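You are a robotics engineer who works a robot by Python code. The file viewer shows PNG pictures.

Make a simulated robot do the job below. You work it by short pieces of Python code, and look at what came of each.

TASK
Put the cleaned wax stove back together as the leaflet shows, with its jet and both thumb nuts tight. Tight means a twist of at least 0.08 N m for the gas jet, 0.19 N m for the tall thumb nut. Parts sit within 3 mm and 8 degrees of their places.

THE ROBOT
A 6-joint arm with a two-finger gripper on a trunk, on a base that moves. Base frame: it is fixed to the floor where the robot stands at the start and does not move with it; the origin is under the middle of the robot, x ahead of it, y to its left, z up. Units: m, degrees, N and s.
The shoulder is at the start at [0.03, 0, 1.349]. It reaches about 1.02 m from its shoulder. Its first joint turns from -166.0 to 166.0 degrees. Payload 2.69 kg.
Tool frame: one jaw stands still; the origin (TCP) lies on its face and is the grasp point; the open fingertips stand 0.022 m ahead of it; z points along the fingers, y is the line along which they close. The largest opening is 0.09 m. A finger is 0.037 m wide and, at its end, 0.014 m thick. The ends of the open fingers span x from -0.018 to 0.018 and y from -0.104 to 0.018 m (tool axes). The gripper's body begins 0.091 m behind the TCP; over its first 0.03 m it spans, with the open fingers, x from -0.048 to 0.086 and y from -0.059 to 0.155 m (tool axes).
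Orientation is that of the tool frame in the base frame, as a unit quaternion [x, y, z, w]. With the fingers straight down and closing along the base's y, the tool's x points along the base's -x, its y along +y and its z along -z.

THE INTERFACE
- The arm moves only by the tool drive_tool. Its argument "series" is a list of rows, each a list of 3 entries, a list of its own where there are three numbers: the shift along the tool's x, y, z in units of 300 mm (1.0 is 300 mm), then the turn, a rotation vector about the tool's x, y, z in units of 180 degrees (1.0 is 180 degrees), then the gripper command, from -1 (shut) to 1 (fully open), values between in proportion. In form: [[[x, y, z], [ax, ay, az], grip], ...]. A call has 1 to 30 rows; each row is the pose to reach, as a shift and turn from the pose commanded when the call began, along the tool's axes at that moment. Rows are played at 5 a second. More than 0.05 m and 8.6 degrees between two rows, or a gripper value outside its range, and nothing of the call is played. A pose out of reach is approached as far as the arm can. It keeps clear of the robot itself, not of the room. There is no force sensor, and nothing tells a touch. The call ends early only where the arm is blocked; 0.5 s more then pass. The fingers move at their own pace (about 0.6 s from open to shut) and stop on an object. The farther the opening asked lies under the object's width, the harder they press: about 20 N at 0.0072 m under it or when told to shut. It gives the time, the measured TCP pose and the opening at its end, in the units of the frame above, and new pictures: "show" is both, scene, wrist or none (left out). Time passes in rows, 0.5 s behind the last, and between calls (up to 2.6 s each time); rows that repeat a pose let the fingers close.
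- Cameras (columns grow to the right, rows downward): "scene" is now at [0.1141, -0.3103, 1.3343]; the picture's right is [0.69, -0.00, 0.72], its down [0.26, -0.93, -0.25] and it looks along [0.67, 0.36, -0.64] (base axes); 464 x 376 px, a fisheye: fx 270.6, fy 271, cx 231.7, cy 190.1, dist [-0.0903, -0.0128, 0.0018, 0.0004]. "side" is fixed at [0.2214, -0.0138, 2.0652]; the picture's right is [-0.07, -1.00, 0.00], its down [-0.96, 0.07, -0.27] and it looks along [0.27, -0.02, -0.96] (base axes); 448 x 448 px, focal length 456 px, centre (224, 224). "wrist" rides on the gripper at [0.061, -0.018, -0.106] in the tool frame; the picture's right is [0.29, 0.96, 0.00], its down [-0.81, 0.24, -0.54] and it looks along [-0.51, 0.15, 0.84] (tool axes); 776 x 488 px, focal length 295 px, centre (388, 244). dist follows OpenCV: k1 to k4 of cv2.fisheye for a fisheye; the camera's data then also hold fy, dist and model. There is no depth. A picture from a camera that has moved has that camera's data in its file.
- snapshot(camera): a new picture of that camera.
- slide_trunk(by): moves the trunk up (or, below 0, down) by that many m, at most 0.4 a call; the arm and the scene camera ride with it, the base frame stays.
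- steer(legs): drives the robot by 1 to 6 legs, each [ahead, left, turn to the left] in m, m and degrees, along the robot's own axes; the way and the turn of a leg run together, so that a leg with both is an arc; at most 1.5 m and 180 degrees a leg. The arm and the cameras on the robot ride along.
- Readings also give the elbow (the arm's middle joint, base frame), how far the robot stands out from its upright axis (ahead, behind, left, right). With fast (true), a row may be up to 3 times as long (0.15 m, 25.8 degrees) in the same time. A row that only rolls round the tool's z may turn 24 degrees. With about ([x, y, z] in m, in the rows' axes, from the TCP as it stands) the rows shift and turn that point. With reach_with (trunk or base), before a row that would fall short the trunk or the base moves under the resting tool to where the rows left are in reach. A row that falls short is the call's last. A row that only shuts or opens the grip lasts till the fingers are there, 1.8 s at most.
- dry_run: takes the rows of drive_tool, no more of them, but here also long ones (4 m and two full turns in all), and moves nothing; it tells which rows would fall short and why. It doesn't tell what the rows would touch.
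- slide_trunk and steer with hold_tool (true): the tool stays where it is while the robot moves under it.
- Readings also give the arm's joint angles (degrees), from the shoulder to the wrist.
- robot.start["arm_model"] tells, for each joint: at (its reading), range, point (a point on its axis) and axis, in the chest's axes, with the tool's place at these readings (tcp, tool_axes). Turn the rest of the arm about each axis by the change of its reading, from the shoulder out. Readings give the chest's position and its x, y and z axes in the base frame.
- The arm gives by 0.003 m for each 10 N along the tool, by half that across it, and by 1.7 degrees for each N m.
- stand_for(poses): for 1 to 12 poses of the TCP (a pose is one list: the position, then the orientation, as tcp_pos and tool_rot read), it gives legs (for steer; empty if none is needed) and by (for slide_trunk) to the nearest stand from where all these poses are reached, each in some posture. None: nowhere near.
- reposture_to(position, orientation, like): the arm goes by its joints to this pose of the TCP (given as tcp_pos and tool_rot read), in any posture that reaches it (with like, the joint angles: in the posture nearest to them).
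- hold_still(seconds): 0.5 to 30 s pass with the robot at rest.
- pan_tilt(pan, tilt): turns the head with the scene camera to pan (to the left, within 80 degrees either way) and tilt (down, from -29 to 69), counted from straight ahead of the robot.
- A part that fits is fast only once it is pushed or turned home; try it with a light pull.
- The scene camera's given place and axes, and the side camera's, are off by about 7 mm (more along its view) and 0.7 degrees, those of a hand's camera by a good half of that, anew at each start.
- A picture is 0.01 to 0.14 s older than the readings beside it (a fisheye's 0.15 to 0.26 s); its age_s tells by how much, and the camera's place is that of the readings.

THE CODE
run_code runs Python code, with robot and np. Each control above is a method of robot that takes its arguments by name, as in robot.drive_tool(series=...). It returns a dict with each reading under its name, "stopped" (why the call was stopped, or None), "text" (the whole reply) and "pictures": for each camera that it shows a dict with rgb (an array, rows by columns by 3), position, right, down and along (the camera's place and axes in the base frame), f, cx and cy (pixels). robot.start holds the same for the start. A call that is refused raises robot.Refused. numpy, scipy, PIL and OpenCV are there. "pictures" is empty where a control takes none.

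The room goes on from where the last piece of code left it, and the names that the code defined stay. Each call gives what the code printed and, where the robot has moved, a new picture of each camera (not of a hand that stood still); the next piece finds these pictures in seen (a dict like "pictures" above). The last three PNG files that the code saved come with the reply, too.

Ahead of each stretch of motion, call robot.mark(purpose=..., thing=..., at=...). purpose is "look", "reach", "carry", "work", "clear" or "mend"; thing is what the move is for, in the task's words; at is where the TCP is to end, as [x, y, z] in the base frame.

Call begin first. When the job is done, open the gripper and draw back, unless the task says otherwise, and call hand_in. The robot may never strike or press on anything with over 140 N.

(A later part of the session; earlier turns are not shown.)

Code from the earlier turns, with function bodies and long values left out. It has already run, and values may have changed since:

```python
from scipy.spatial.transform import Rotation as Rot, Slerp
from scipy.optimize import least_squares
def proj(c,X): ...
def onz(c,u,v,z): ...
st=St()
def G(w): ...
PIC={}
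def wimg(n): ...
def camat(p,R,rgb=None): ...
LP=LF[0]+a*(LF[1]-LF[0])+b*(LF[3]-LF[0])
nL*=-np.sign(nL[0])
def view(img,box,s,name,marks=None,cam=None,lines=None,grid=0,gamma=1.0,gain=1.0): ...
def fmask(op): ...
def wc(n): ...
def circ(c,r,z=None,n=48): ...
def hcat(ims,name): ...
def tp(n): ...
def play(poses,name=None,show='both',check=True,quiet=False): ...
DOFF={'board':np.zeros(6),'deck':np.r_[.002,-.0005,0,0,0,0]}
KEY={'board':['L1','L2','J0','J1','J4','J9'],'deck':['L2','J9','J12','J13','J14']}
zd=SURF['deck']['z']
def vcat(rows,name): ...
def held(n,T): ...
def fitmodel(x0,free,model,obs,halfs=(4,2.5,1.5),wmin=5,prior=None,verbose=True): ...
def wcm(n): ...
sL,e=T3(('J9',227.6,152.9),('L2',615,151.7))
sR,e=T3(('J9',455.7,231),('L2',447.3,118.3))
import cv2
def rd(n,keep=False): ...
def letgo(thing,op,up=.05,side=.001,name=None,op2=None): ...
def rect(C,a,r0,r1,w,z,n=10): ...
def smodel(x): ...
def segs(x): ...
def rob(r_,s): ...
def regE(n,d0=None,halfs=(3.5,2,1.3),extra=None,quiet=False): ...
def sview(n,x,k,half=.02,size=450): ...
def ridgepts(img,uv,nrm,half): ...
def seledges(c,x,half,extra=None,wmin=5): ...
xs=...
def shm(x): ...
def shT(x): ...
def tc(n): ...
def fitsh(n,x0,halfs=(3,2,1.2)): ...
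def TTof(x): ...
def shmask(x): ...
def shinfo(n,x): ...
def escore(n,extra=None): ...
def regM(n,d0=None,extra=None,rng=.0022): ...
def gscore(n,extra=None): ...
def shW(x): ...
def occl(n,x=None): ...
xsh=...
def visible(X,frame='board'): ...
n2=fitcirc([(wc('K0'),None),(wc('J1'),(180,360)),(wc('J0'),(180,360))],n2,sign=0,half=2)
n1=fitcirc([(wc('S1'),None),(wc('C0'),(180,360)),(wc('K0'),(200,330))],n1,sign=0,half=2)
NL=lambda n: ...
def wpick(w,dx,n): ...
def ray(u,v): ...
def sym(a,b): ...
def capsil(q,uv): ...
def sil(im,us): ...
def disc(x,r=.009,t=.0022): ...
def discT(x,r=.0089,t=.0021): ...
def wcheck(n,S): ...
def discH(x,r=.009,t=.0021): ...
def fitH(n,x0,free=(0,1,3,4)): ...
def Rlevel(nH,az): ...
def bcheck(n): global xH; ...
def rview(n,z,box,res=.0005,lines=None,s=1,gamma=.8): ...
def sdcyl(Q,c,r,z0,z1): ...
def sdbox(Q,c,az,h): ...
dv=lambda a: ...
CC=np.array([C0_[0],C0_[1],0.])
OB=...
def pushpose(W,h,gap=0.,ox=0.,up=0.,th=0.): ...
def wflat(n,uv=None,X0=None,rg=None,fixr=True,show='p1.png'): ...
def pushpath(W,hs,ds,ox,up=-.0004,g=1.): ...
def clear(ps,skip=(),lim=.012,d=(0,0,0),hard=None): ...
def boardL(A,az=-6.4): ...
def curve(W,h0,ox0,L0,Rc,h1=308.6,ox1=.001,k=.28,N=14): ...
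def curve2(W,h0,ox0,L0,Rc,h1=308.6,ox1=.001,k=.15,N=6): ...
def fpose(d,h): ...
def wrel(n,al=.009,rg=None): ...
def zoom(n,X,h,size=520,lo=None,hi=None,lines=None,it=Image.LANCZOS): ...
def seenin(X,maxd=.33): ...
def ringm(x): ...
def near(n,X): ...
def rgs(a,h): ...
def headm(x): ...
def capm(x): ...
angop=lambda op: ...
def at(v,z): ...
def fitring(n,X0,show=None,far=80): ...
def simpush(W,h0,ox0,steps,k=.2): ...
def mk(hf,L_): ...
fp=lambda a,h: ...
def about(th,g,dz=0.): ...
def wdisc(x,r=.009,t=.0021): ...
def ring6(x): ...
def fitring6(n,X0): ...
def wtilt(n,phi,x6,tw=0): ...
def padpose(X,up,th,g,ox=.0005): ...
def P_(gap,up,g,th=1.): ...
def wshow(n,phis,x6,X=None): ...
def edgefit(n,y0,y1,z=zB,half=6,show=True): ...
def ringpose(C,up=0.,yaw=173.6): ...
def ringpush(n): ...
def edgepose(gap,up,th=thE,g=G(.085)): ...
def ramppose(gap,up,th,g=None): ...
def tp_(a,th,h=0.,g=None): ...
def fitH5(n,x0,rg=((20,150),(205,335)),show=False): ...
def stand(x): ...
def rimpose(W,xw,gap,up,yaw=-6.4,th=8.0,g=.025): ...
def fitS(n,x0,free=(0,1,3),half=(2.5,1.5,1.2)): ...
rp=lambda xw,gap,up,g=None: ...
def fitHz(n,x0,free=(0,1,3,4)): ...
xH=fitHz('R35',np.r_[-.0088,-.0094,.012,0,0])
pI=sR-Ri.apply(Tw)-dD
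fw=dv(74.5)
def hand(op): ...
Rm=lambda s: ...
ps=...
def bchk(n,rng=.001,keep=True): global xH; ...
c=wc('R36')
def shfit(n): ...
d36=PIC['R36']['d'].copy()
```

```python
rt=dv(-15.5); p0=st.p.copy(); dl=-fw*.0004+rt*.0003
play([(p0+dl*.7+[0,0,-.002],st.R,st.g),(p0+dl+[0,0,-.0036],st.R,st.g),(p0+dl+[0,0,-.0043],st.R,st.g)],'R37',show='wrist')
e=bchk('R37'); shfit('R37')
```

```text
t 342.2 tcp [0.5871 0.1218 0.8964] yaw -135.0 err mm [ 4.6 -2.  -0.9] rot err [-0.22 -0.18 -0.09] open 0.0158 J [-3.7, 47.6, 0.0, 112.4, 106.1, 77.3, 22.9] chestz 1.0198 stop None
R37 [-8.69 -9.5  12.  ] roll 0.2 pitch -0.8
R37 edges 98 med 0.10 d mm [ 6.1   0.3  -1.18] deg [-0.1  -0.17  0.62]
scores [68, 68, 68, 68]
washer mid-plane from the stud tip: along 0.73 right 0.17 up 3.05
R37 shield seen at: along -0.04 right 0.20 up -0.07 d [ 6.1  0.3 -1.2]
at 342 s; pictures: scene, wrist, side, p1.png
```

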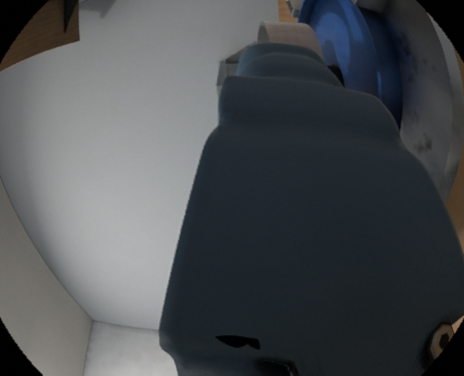

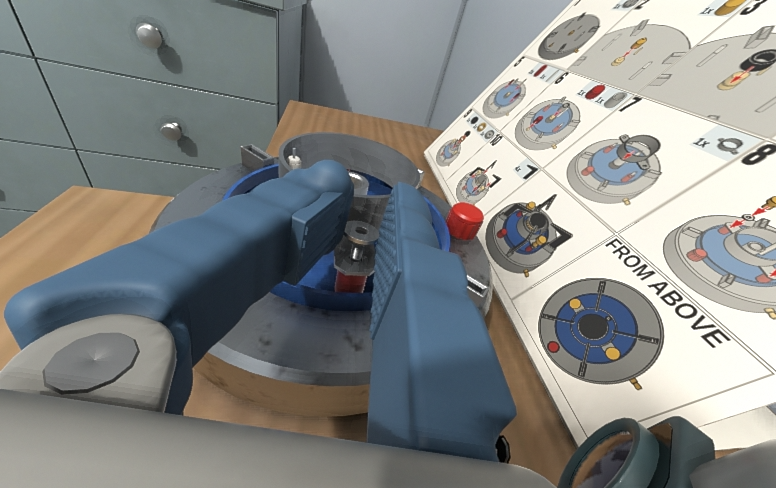

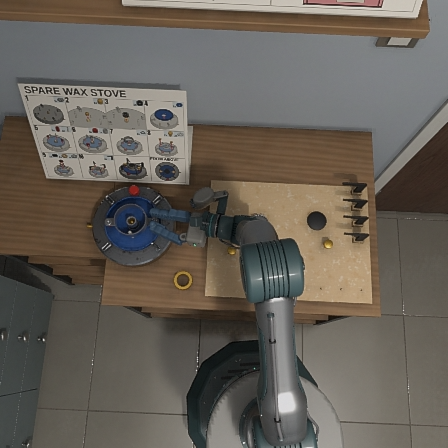

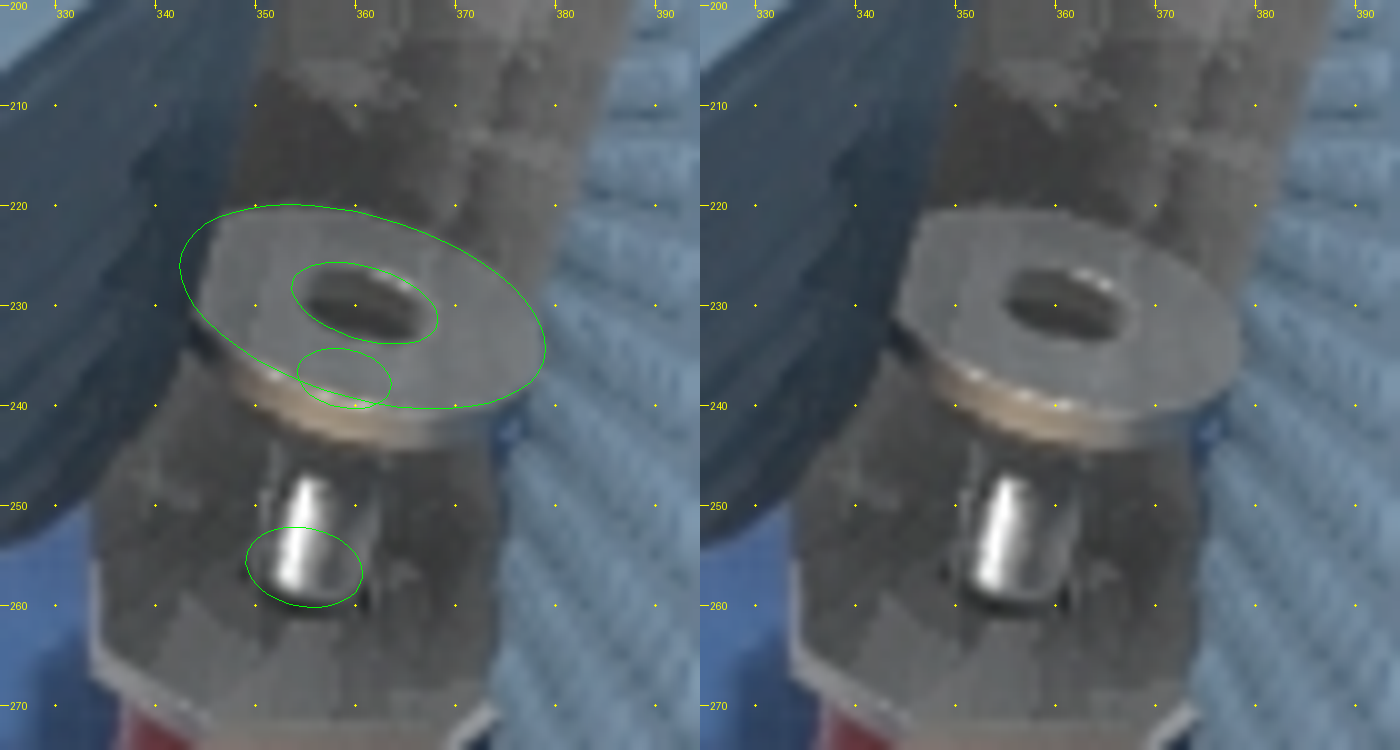

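```python
p0=st.p.copy(); dl=-fw*.00045+rt*.00015
play([(p0+dl+[0,0,-.0008],st.R,st.g),(p0+dl+[0,0,-.0017],st.R,st.g),(p0+dl+[0,0,-.0024],st.R,st.g)],'R38',show='wrist')
e=bchk('R38'); shfit('R38')
```

```text
t 343.0 tcp [0.5862 0.1221 0.8966] yaw -135.4 err mm [ 3.7 -1.2  1.7] rot err [-0.06 -0.25  0.07] open 0.0158 J [-3.5, 47.8, 0.0, 112.3, 105.9, 77.4, 22.8] chestz 1.0198 stop None
R38 [-8.44 -9.56 12.  ] roll 0.5 pitch 2.7
R38 edges 100 med 0.13 d mm [ 6.45 -0.8  -0.59] deg [-0.04 -0.11  0.6 ]
scores [71, 71, 71, 70]
washer mid-plane from the stud tip: along -0.66 right 0.89 up 1.51
R38 shield seen at: along -0.94 right 0.39 up 0.19 d [ 6.4 -0.8 -0.6]
at 343 s; pictures: scene, wrist, side, p1.png
```

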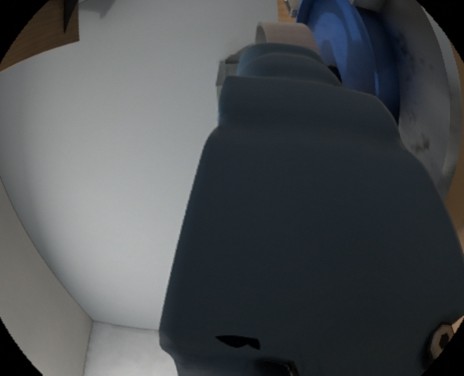

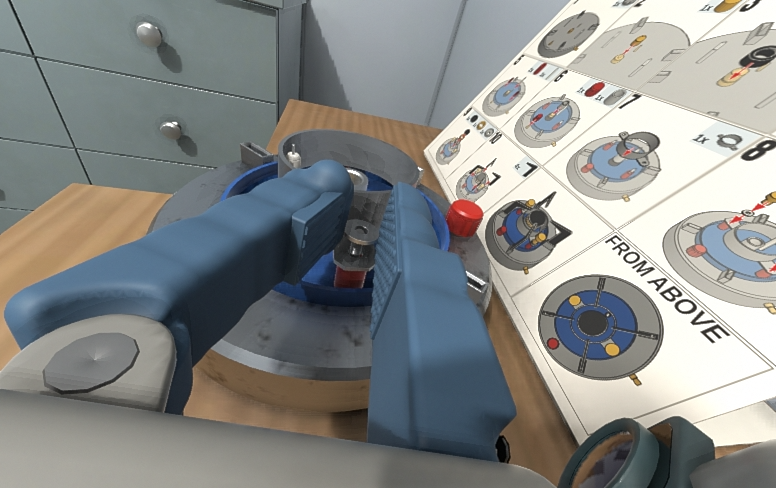

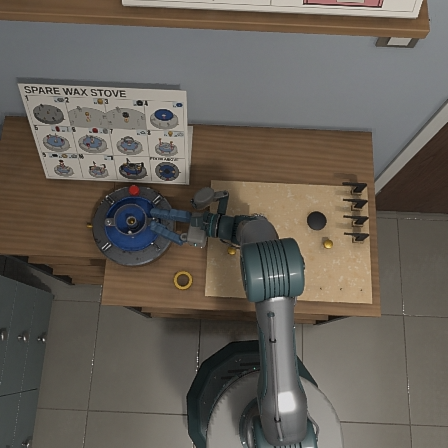

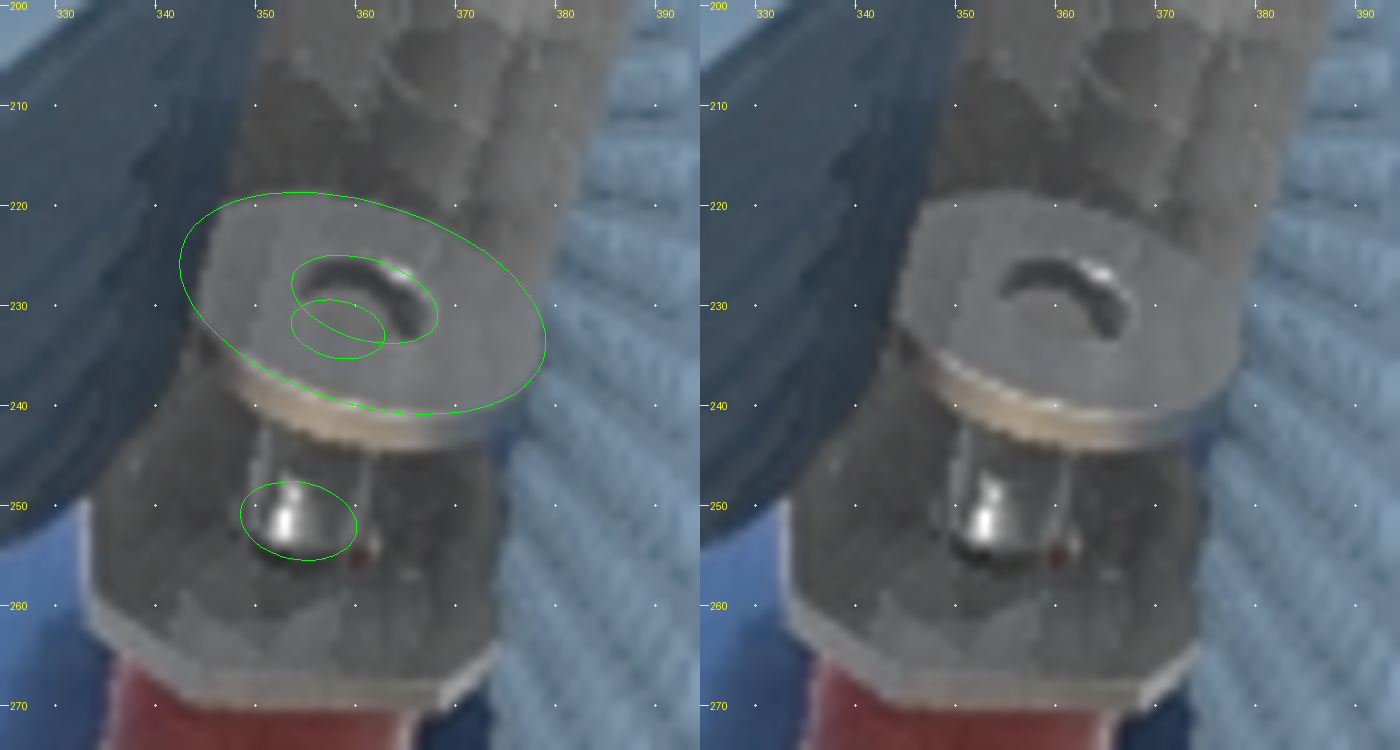

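```python
p0=st.p.copy(); dl=-rt*.00075+fw*.0001
play([(p0+dl*.6+[0,0,.0002],st.R,st.g),(p0+dl+[0,0,.0002],st.R,st.g)],'R39',show='wrist')
e=bchk('R39',keep=False); shfit('R39')
def holez(ns):
    vcat([[view(wimg(n),(348,219,374,243),20,None,grid=5,gamma=.8,gain=1.3) for n in ns]],'p2.png')
holez(('R37','R38','R39'))
```

```text
t 343.7 tcp [0.5861 0.1205 0.8964] yaw -134.9 err mm [ 4.3 -3.1  1.3] rot err [-0.21 -0.17  0.14] open 0.0158 J [-3.5, 47.7, 0.0, 112.6, 106.0, 77.4, 22.7] chestz 1.0198 stop None
R39 [-8.22 -9.42 12.  ] roll 0.5 pitch 2.9
R39 edges 100 med 0.11 d mm [ 6.15 -1.19 -0.19] deg [-0.14 -0.12  0.63]
scores [72, 72, 71, 71]
washer mid-plane from the stud tip: along -1.00 right 0.11 up 2.28
R39 shield seen at: along -0.23 right 0.22 up -0.11 d [ 6.1 -1.2 -0.2]
at 344 s; pictures: scene, wrist, side, p1.png, p2.png
```

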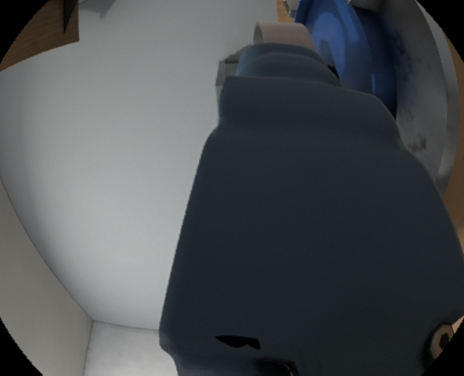

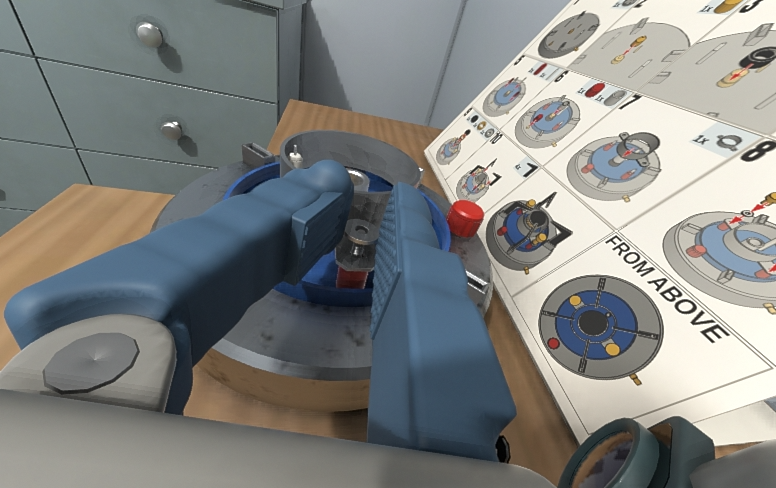

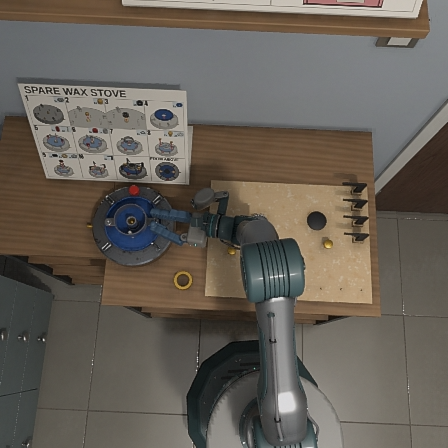

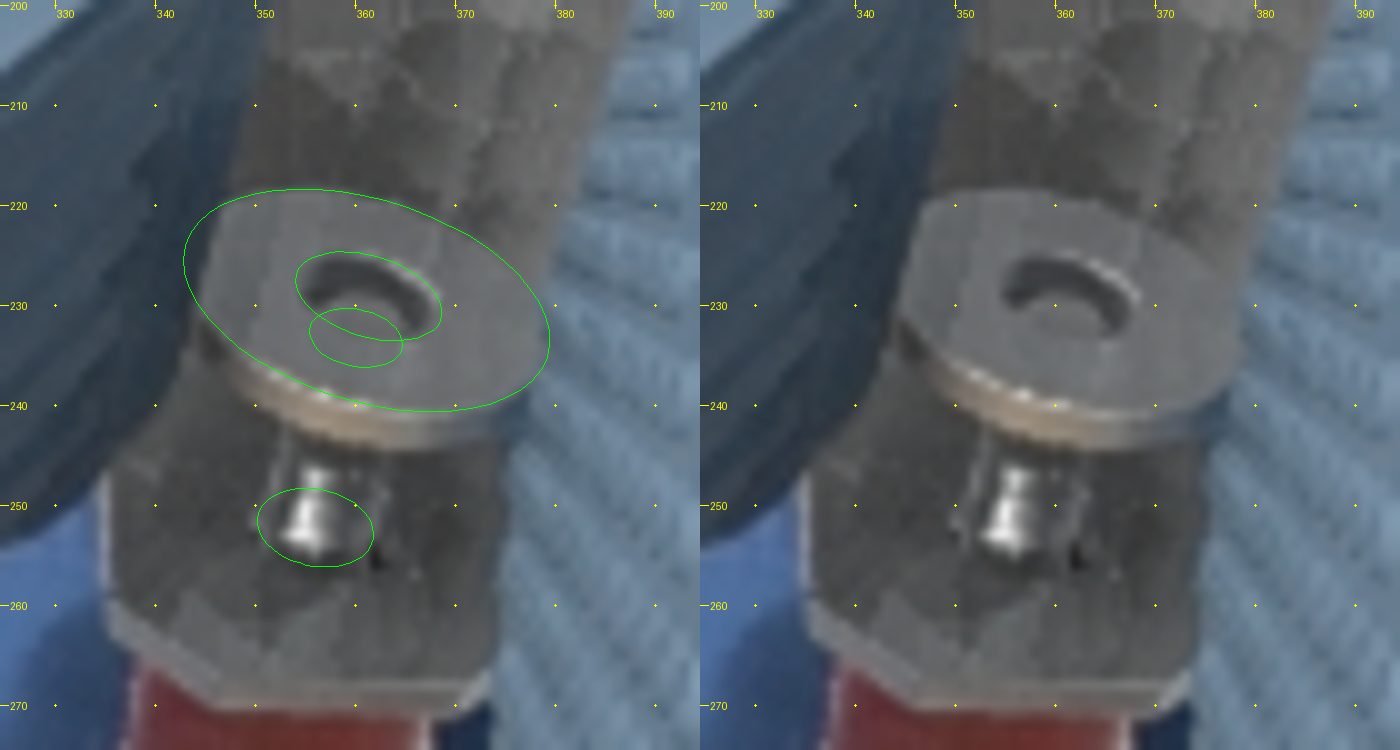

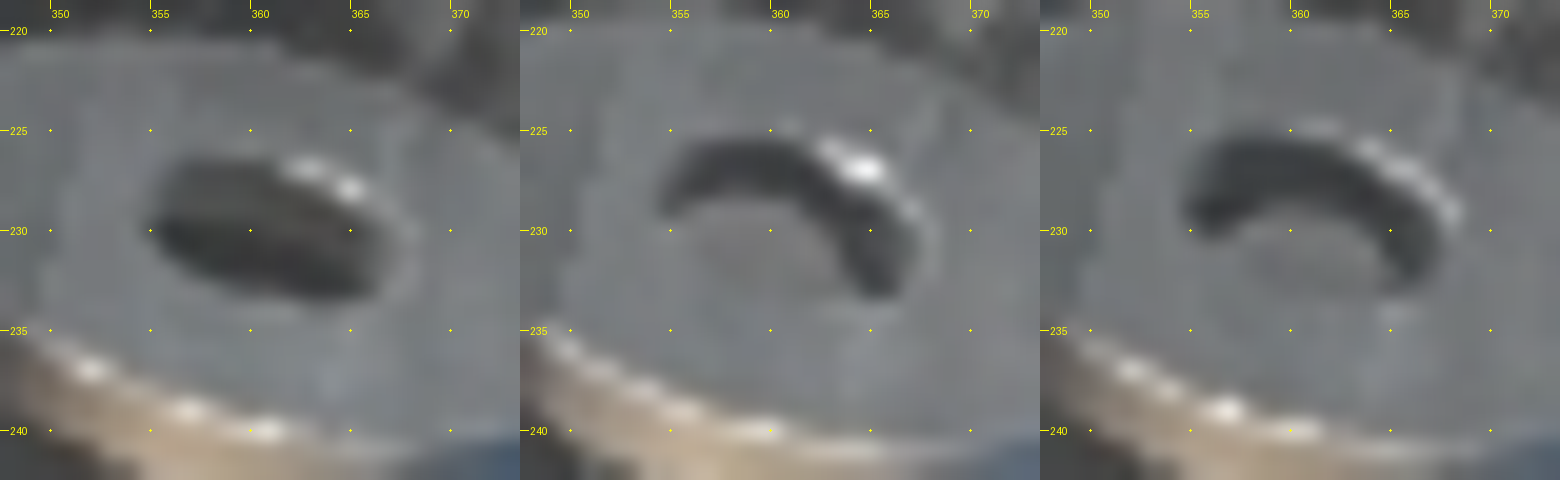

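```python
print(LP if np.ndim(LP)==1 else np.shape(LP),nL)
def depthpts(n):
    c=wc(n); g=cv2.cvtColor(c['rgb'],cv2.COLOR_RGB2GRAY); m=(1-cv2.dilate(fmask(PIC[n]['r']['opening']),np.ones((15,15),np.uint8))).astype(np.uint8)*255
    pts=cv2.goodFeaturesToTrack(g,900,.004,5,mask=m)[:,0]; out=[]
    P0=np.array(LP if np.ndim(LP)==1 else np.mean(LP,0))
    polyL=np.array([(432,152),(545,5),(775,5),(775,395),(600,425)],np.float32); polyC=np.array([(0,0),(270,0),(270,112),(215,160),(60,180),(0,215)],np.float32)
    for u,v in pts:
        o,d=ray(c,u,v)
        if cv2.pointPolygonTest(polyL,(float(u),float(v)),True)>4: out.append((u,v,*(o+d*((P0-o)@nL)/(d@nL)),0))
        elif cv2.pointPolygonTest(polyC,(float(u),float(v)),True)>4: out.append((u,v,*(o+d/np.linalg.norm(d)*.95),1))
        else:
            X=onz(c,u,v,zd); rr_=np.hypot(*(X-CC)[:2])
            if .082<rr_<.104 and v>290 and 200<u<368: out.append((u,v,*X,2))
    return np.array(out),g
def relpose(a,b):
    Pa,ga=depthpts(a); gb=cv2.cvtColor(wimg(b),cv2.COLOR_RGB2GRAY)
    nrm=lambda g:np.clip((g.astype(np.float32)-cv2.GaussianBlur(g.astype(np.float32),(0,0),8))*1.5+128,0,255).astype(np.uint8)
    q,stt,er=cv2.calcOpticalFlowPyrLK(nrm(ga),nrm(gb),Pa[:,:2].astype(np.float32).reshape(-1,1,2),None,winSize=(15,15),maxLevel=2,criteria=(3,50,.001))
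    ok=stt[:,0]==1; q=q[ok,0]; Pa=Pa[ok]; pa,Ra=tp(a)
    def f(d): return rob((proj(camat(pa+d[:3],Rot.from_rotvec(d[3:])*Ra),Pa[:,2:5])-q).ravel(),.15)
    o=least_squares(f,np.r_[PIC[b]['p']-PIC[a]['p'],0,0,0],x_scale=.001); d=o.x
    dT=d[:3]+(Rot.from_rotvec(d[3:])*Ra).apply(xH[:3])-Ra.apply(xH[:3]); cm=PIC[b]['p']-PIC[a]['p']
    print(a,b,[int((Pa[:,5]==k).sum()) for k in range(3)],'med %.2f'%np.median(abs(o.fun)),'moved along %.2f right %.2f up %.2f'%(dT@fw*1e3,dT@rt*1e3,dT[2]*1e3),'| asked %.2f %.2f %.2f'%(cm@fw*1e3,cm@rt*1e3,cm[2]*1e3),np.round(np.degrees(d[3:]),2)); return dT
for a,b in (('R36','R37'),('R37','R38'),('R38','R39'),('R37','R39'),('R39','R37'),('B7','B8'),('B8','B11')): relpose(a,b)
```

```text
(384, 3) [-0.8603  0.1075  0.4984]
R36 R37 [656, 105, 3] med 0.05 moved along 0.10 right -0.02 up -4.20 | asked -0.40 0.30 -4.30 [-0.03 -0.01 -0.01]
R37 R38 [650, 105, 4] med 0.05 moved along -1.43 right 0.82 up -1.81 | asked -0.45 0.15 -2.40 [ 0.02  0.01 -0.02]
R38 R39 [649, 103, 3] med 0.04 moved along -0.48 right -1.06 up 0.49 | asked 0.10 -0.75 0.20 [-0.04 -0.01 -0.04]
R37 R39 [650, 105, 4] med 0.05 moved along -1.86 right -0.25 up -1.32 | asked -0.35 -0.60 -2.20 [-0.02  0.   -0.07]
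R39 R37 [651, 104, 3] med 0.04 moved along 1.87 right 0.24 up 1.32 | asked 0.35 0.60 2.20 [ 0.02 -0.    0.07]
B7 B8 [604, 116, 3] med 0.06 moved along 0.10 right 0.67 up -3.71 | asked 0.05 0.19 -3.30 [-0.02  0.02 -0.02]
B8 B11 [601, 106, 4] med 0.04 moved along -0.37 right 0.27 up -1.73 | asked 0.23 0.46 -1.50 [-0.    0.03  0.01]
at 344 s; pictures: none, as the robot has not moved
```

```python
pos=np.array([-1.09,.0,1.63])   # along, right, up of the unshifted washer centre, mm
x_ref=-8.7; lastn='R39'
def step(n,al,ri,up,rows=2):
    global pos,lastn,xH
    p0=st.p.copy(); dl=(fw*al+rt*ri)*1e-3
    play([(p0+dl*min(1,(i+1)/max(1,rows-1))+[0,0,up*1e-3*(i+1)/rows],st.R,st.g) for i in range(rows)],n,show='wrist')
    PIC[n]['d']=PIC[lastn]['d'].copy(); dT=relpose(lastn,n); PIC[n]['d'][:3]+=dT-(PIC[n]['p']-PIC[lastn]['p'])
    pos=pos+np.array([dT@fw,dT@rt,dT[2]])*1e3; xH=fitHz(n,xH); print('now along %.2f right %.2f up %.2f (+%.2f in the jaws)'%(*pos,xH[0]*1e3-x_ref))
    vcat([[view(wimg(m),(335,208,387,262),13,None,grid=10,gamma=.8,gain=1.3) for m in (lastn,n)]],'p1.png'); lastn=n
step('R40',.6,0,-1.0)
```

```text
t 344.4 tcp [0.5855 0.1219 0.893 ] yaw -134.9 err mm [ 3.5 -2.3 -1.1] rot err [-0.21 -0.17  0.14] open 0.0158 J [-3.7, 47.9, 0.0, 112.5, 106.1, 77.4, 22.6] chestz 1.0198 stop None
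R39 R40 [641, 104, 3] med 0.05 moved along 1.28 right -0.50 up -1.99 | asked 0.60 -0.00 -1.00 [ 0.   -0.    0.03]
R40 [-8.03 -9.35 12.  ] roll -0.2 pitch 3.6
now along 0.19 right -0.50 up -0.36 (+0.67 in the jaws)
at 344 s; pictures: scene, wrist, side, p1.png
```

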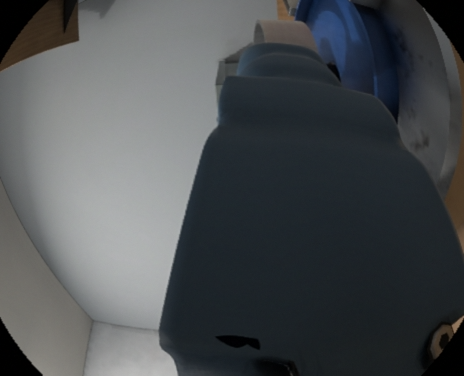

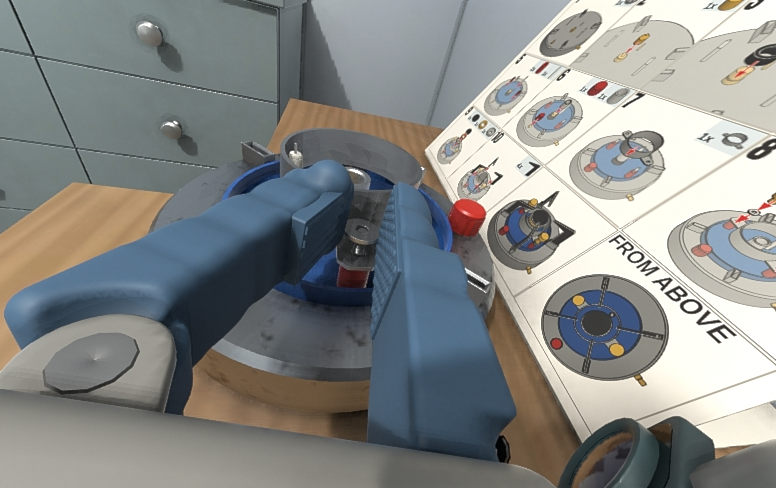

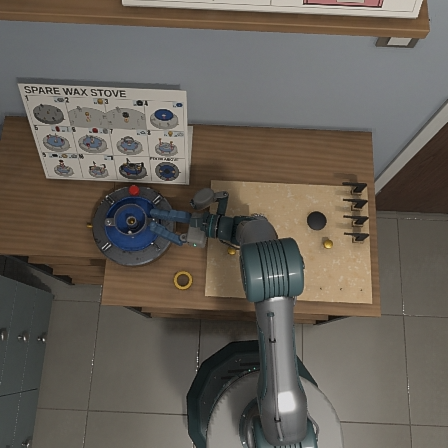

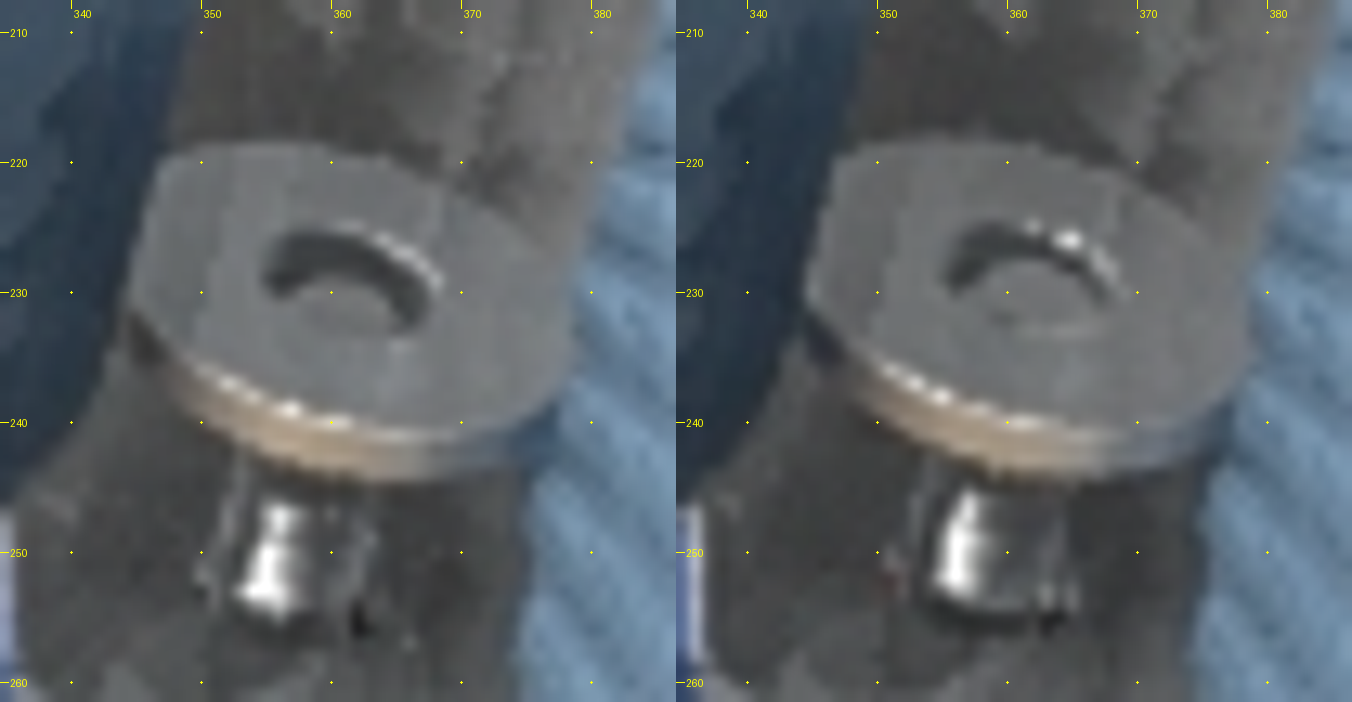

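```python
step('R41',-.1,.2,-2.3,rows=3)
```

```text
t 345.2 tcp [0.586  0.1214 0.8927] yaw -135.7 err mm [ 3.9 -2.6  0.9] rot err [-0.2  -0.06  0.02] open 0.0158 J [-3.6, 48.1, 0.0, 112.4, 106.1, 77.5, 22.4] chestz 1.0198 stop None
R40 R41 [652, 101, 3] med 0.04 moved along -0.77 right 0.29 up -1.67 | asked -0.10 0.20 -2.30 [-0.01 -0.01 -0.  ]
R41 [-8.04 -9.44 12.  ] roll -0.2 pitch 3.4
now along -0.58 right -0.20 up -2.03 (+0.66 in the jaws)
at 345 s; pictures: scene, wrist, side, p1.png
```

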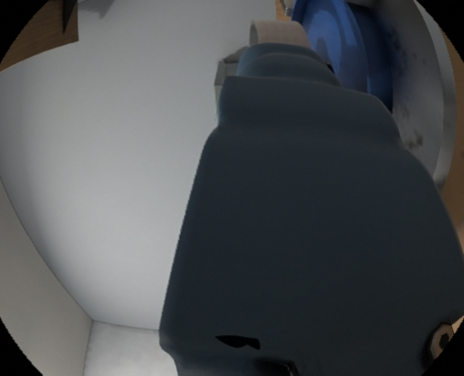

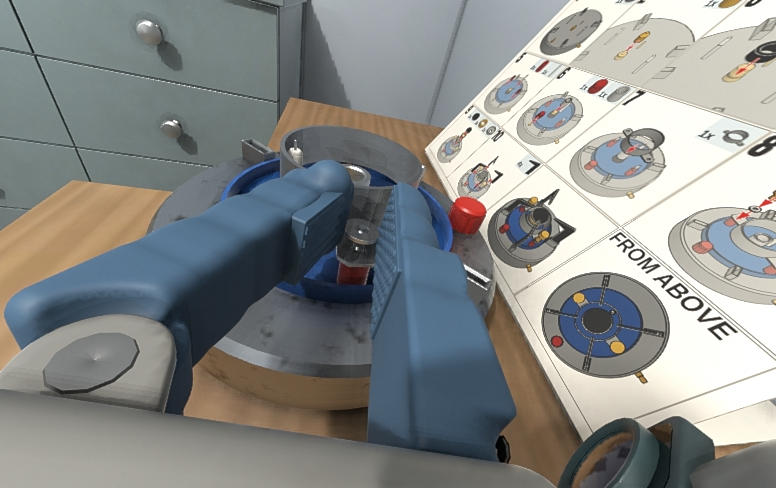

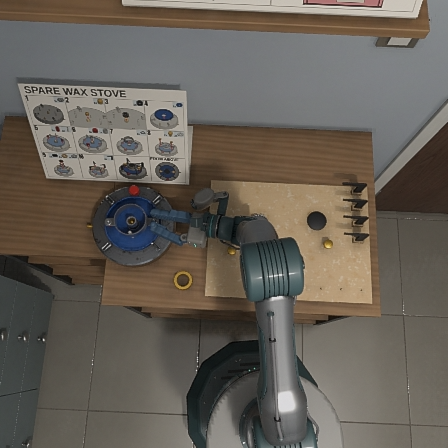

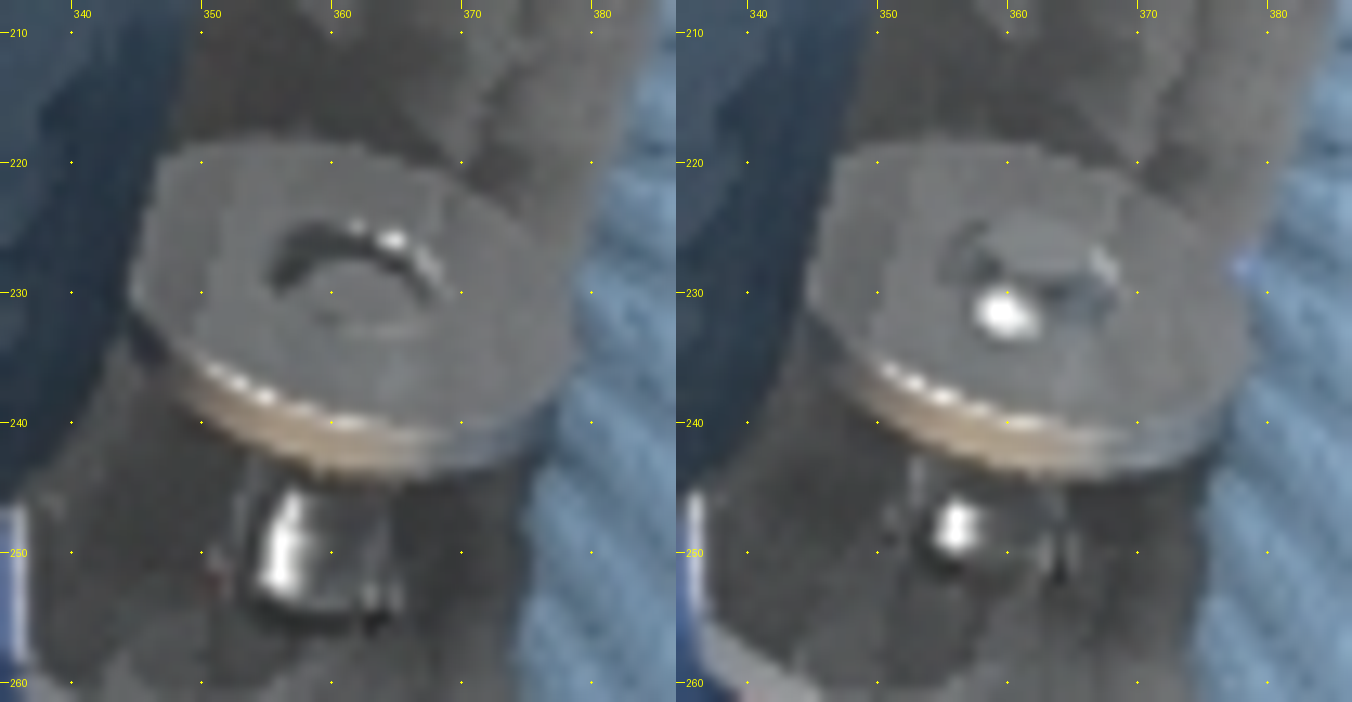

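```python
import inspect
step('R42',.3,0,-1.8)
```

```text
t 345.8 tcp [0.5858 0.1207 0.8895] yaw -135.6 err mm [ 3.6 -3.6 -0.5] rot err [-0.15 -0.12  0.07] open 0.0158 J [-3.6, 48.4, 0.0, 112.4, 106.1, 77.5, 22.2] chestz 1.0198 stop None
R41 R42 [651, 104, 3] med 0.04 moved along 0.33 right -0.32 up -2.25 | asked 0.30 -0.00 -1.80 [-0.02  0.03  0.  ]
R42 [-8.05 -9.5  12.  ] roll -0.3 pitch 3.1
now along -0.25 right -0.52 up -4.28 (+0.65 in the jaws)
at 346 s; pictures: scene, wrist, side, p1.png
```

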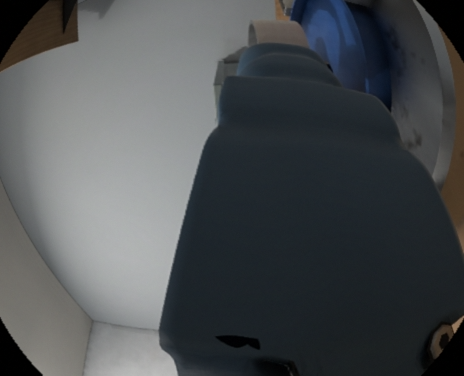

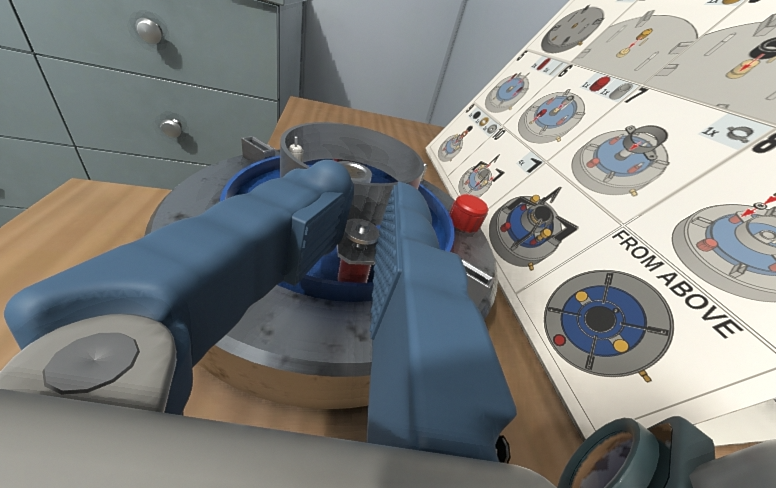

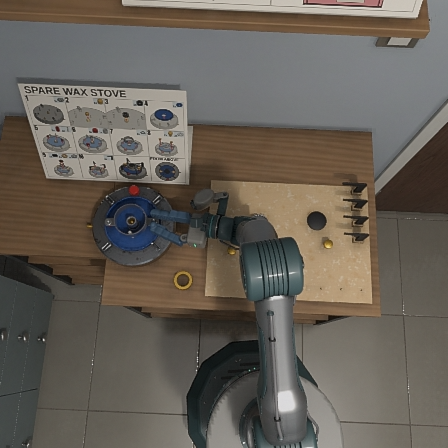

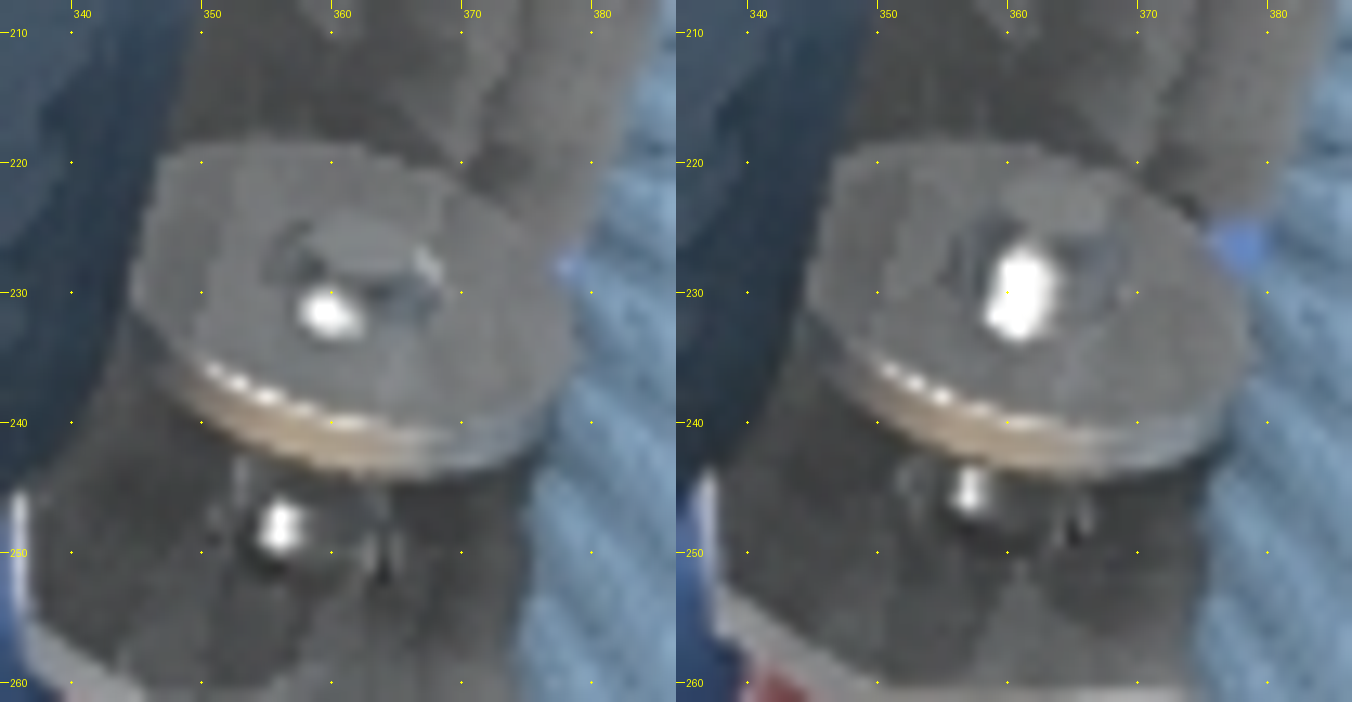

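```python
robot.mark(purpose='clear',thing='washer',at=[float(a) for a in st.p+[-.005,-.022,.026]])
p0=st.p.copy()
play([(p0+rt*.0003,st.R,G(.021)),(p0+rt*.0007,st.R,G(.021)),(p0+rt*.0007,st.R,G(.021))],'R43',show='wrist')
vcat([[view(wimg(m),(325,205,395,285),9,None,grid=10,gamma=.8,gain=1.3) for m in ('R42','R43')]],'p1.png')
```

```text
t 347.0 tcp [0.5869 0.1223 0.8903] yaw -135.6 err mm [ 4.  -1.8  0.3] rot err [-0.15 -0.12  0.07] open 0.021 J [-3.6, 48.4, 0.0, 112.2, 106.0, 77.4, 22.5] chestz 1.0198 stop None
at 347 s; pictures: scene, wrist, side, p1.png
```

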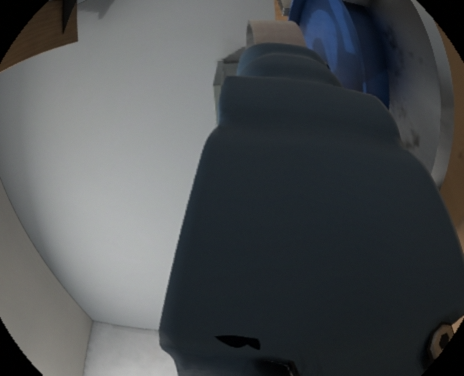

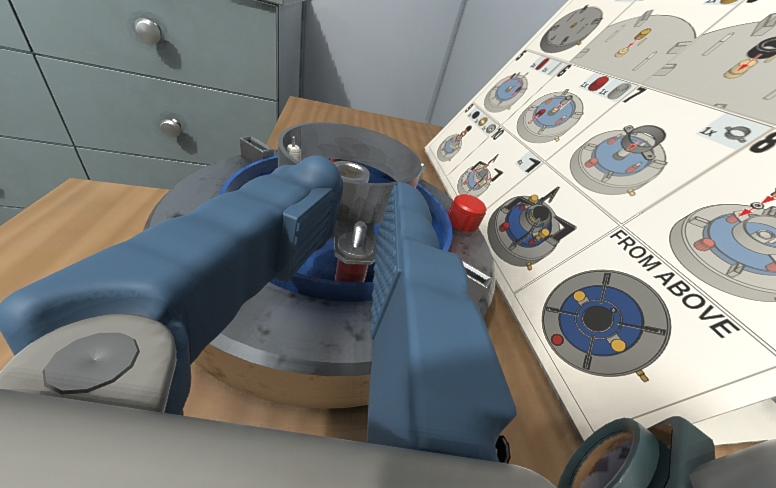

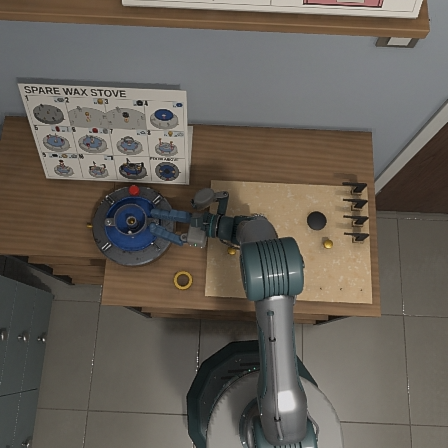

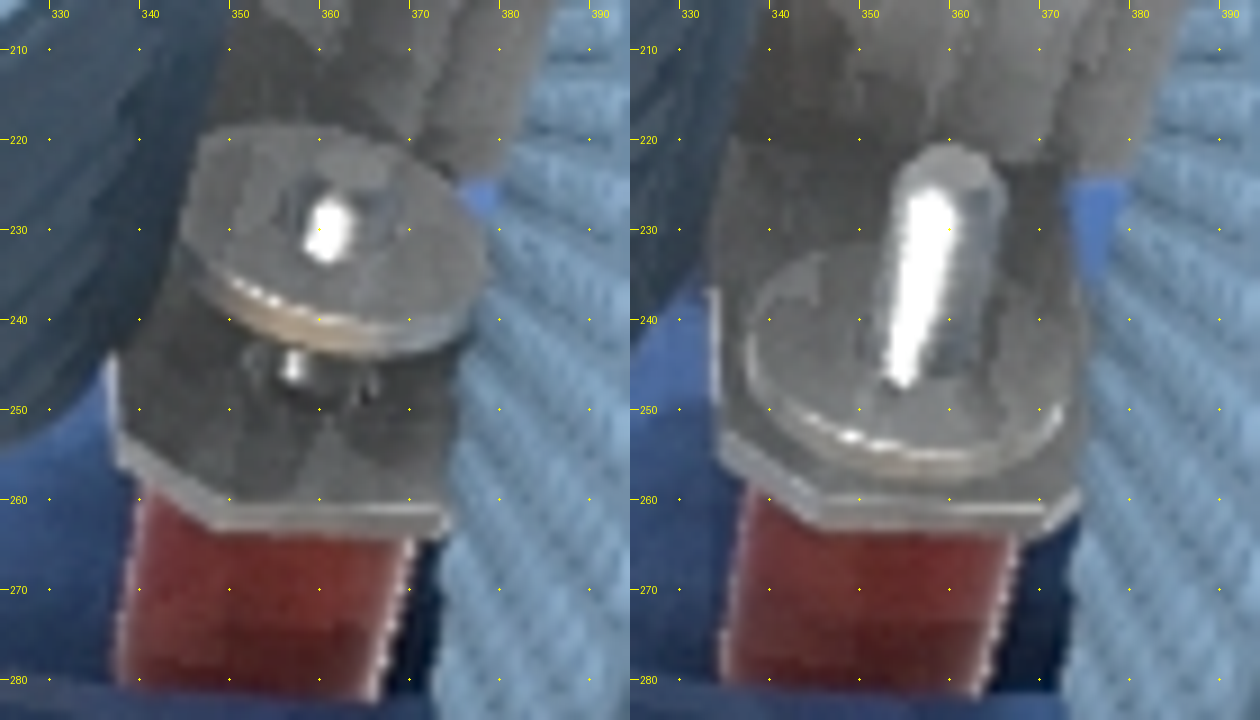

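```python
print(list(PIC.keys())); print(KEY); print({k:np.round(v*1e3,2) for k,v in DOFF.items()})
for k,v in OB.items(): print(k,v)
print(n1,n2,sL,sR,xsh)
```

```text
['L1', 'L2', 'L3', 'J0', 'J1', 'J1b', 'J2', 'J3', 'J4', 'J5', 'J6', 'J7', 'J8', 'J9', 'J10', 'J11', 'J12', 'J13', 'J14', 'J15', 'J16', 'J17', 'J18', 'J19', 'J20', 'J21', 'J22', 'J23', 'J24', 'J25', 'J26', 'J27', 'J28', 'C0', 'C1', 'C2', 'J12b', 'J24b', 'J28b', 'T0', 'T1', 'T2', 'T3', 'T4', 'T5', 'T6', 'T7', 'T8', 'C0b', 'S0', 'S1', 'S2', 'S3', 'S4', 'S5', 'S6', 'S7', 'S8', 'S9', 'S10', 'S11', 'I0', 'I1', 'I2', 'I3', 'I4', 'I5', 'I6', 'K0', 'K1', 'tmp', 'K2', 'K3', 'K4', 'K5', 'U0', 'U1', 'U2', 'U3', 'U4', 'W0', 'W1', 'W2', 'W3', 'W4', 'W5', 'W6', 'W7', 'A0', 'A1', 'A2', 'A3', 'A4', 'A5', 'A6', 'A7', 'A8', 'A9', 'A10', 'A11', 'A12', 'A13', 'A14', 'A15', 'A16', 'B0', 'B1', 'B2', 'B3', 'B4', 'B5', 'B6', 'B7', 'B8', 'B9', 'B10', 'B11', 'R0', 'R1', 'R2', 'R3', 'R4', 'R5', 'R6', 'R7', 'R8', 'R9', 'R10', 'R11', 'R12', 'R13', 'R14', 'R15', 'R16', 'R17', 'R18', 'R19', 'R20', 'R21', 'R22', 'R23', 'R24', 'R25', 'R26', 'R27', 'R28', 'R29', 'R30', 'R31', 'R32', 'R33', 'R34', 'R35', 'R36', 'R37', 'R38', 'R39', 'R40', 'R41', 'R42', 'R43']
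{'board': ['L1', 'L2', 'J0', 'J1', 'J4', 'J9', 'S7', 'K0', 'A0'], 'deck': ['L2', 'J9', 'J12', 'J13', 'J14', 'C2']}
{'board': array([ 0.24, -1.09,  0.  ,  0.  ,  0.  ,  0.  ]), 'deck': array([ 6.45, -0.8 , -0.59, -0.67, -2.01, 10.45])}
base ('c', array([0.5851, 0.2001, 0.    ]), 0.116, 0.79, 0.844)
tray ('c', array([0.5851, 0.2001, 0.    ]), 0.08, 0.79, 0.86)
shield ('c', array([0.5851, 0.2001, 0.    ]), 0.0436, 0.79, 0.8946)
sL ('c', array([0.5885, 0.2635, 0.8838]), 0.003, 0.79, 0.8837)
sR ('c', array([0.5813, 0.1366, 0.8837]), 0.003, 0.79, 0.8837)
knob ('c', (0.6796, 0.1947), 0.013, 0.79, 0.865)
n1 ('c', array([ 0.4925, -0.0679,  0.8383,  0.0124]), 0.0124, 0.79, 0.8382)
n2 ('c', array([ 0.4924, -0.3376,  0.8382,  0.0124]), 0.0124, 0.79, 0.8382)
head ('c', array([ 0.5642, -0.15  ,  0.8277]), 0.029, 0.79, 0.8277)
ring ('c', array([0.4215, 0.0706, 0.8134]), 0.026, 0.79, np.float64(0.8134))
cap ('c', array([ 0.5664, -0.3177,  0.8201]), 0.028, 0.79, 0.8201)
board ('b', array([ 0.5178, -0.2329,  0.8   ]), -6.4, array([0.17, 0.23, 0.01]))
bench ('b', array([ 0.6386, -0.0152,  0.7795]), -6.4, array([0.3 , 0.7 , 0.02]))
sock0 ('b', array([0.6554, 0.263 , 0.85  ]), 41.8, array([0.014 , 0.0055, 0.01  ]))
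sock1 ('b', array([0.5222, 0.2704, 0.85  ]), 131.8, array([0.014 , 0.0055, 0.01  ]))
sock2 ('b', array([0.5148, 0.1372, 0.85  ]), 221.8, array([0.014 , 0.0055, 0.01  ]))
sock3 ('b', array([0.648 , 0.1298, 0.85  ]), 311.8, array([0.014 , 0.0055, 0.01  ]))
sup0 ('b', array([ 0.5 , -0.41,  0.85]), -6.4, array([0.006, 0.045, 0.035]))
sup1 ('b', array([ 0.55 , -0.415,  0.85 ]), -6.4, array([0.006, 0.045, 0.035]))
sup2 ('b', array([ 0.6 , -0.42,  0.85]), -6.4, array([0.006, 0.045, 0.035]))
sup3 ('b', array([ 0.645, -0.43 ,  0.85 ]), -6.4, array([0.006, 0.045, 0.035]))
peg0 ('c', (0.3844, -0.2136), 0.006, 0.79, 0.8233)
peg1 ('c', (0.3794, -0.2584), 0.006, 0.79, 0.8233)
[ 0.4925 -0.0679  0.8383  0.0124] [ 0.4924 -0.3376  0.8382  0.0124] [0.5885 0.2635 0.8838] [0.5813 0.1366 0.8837] [ 0.5852  0.2004  0.8686 -0.0006  0.0002  0.1514]
at 347 s; pictures: none, as the robot has not moved
```

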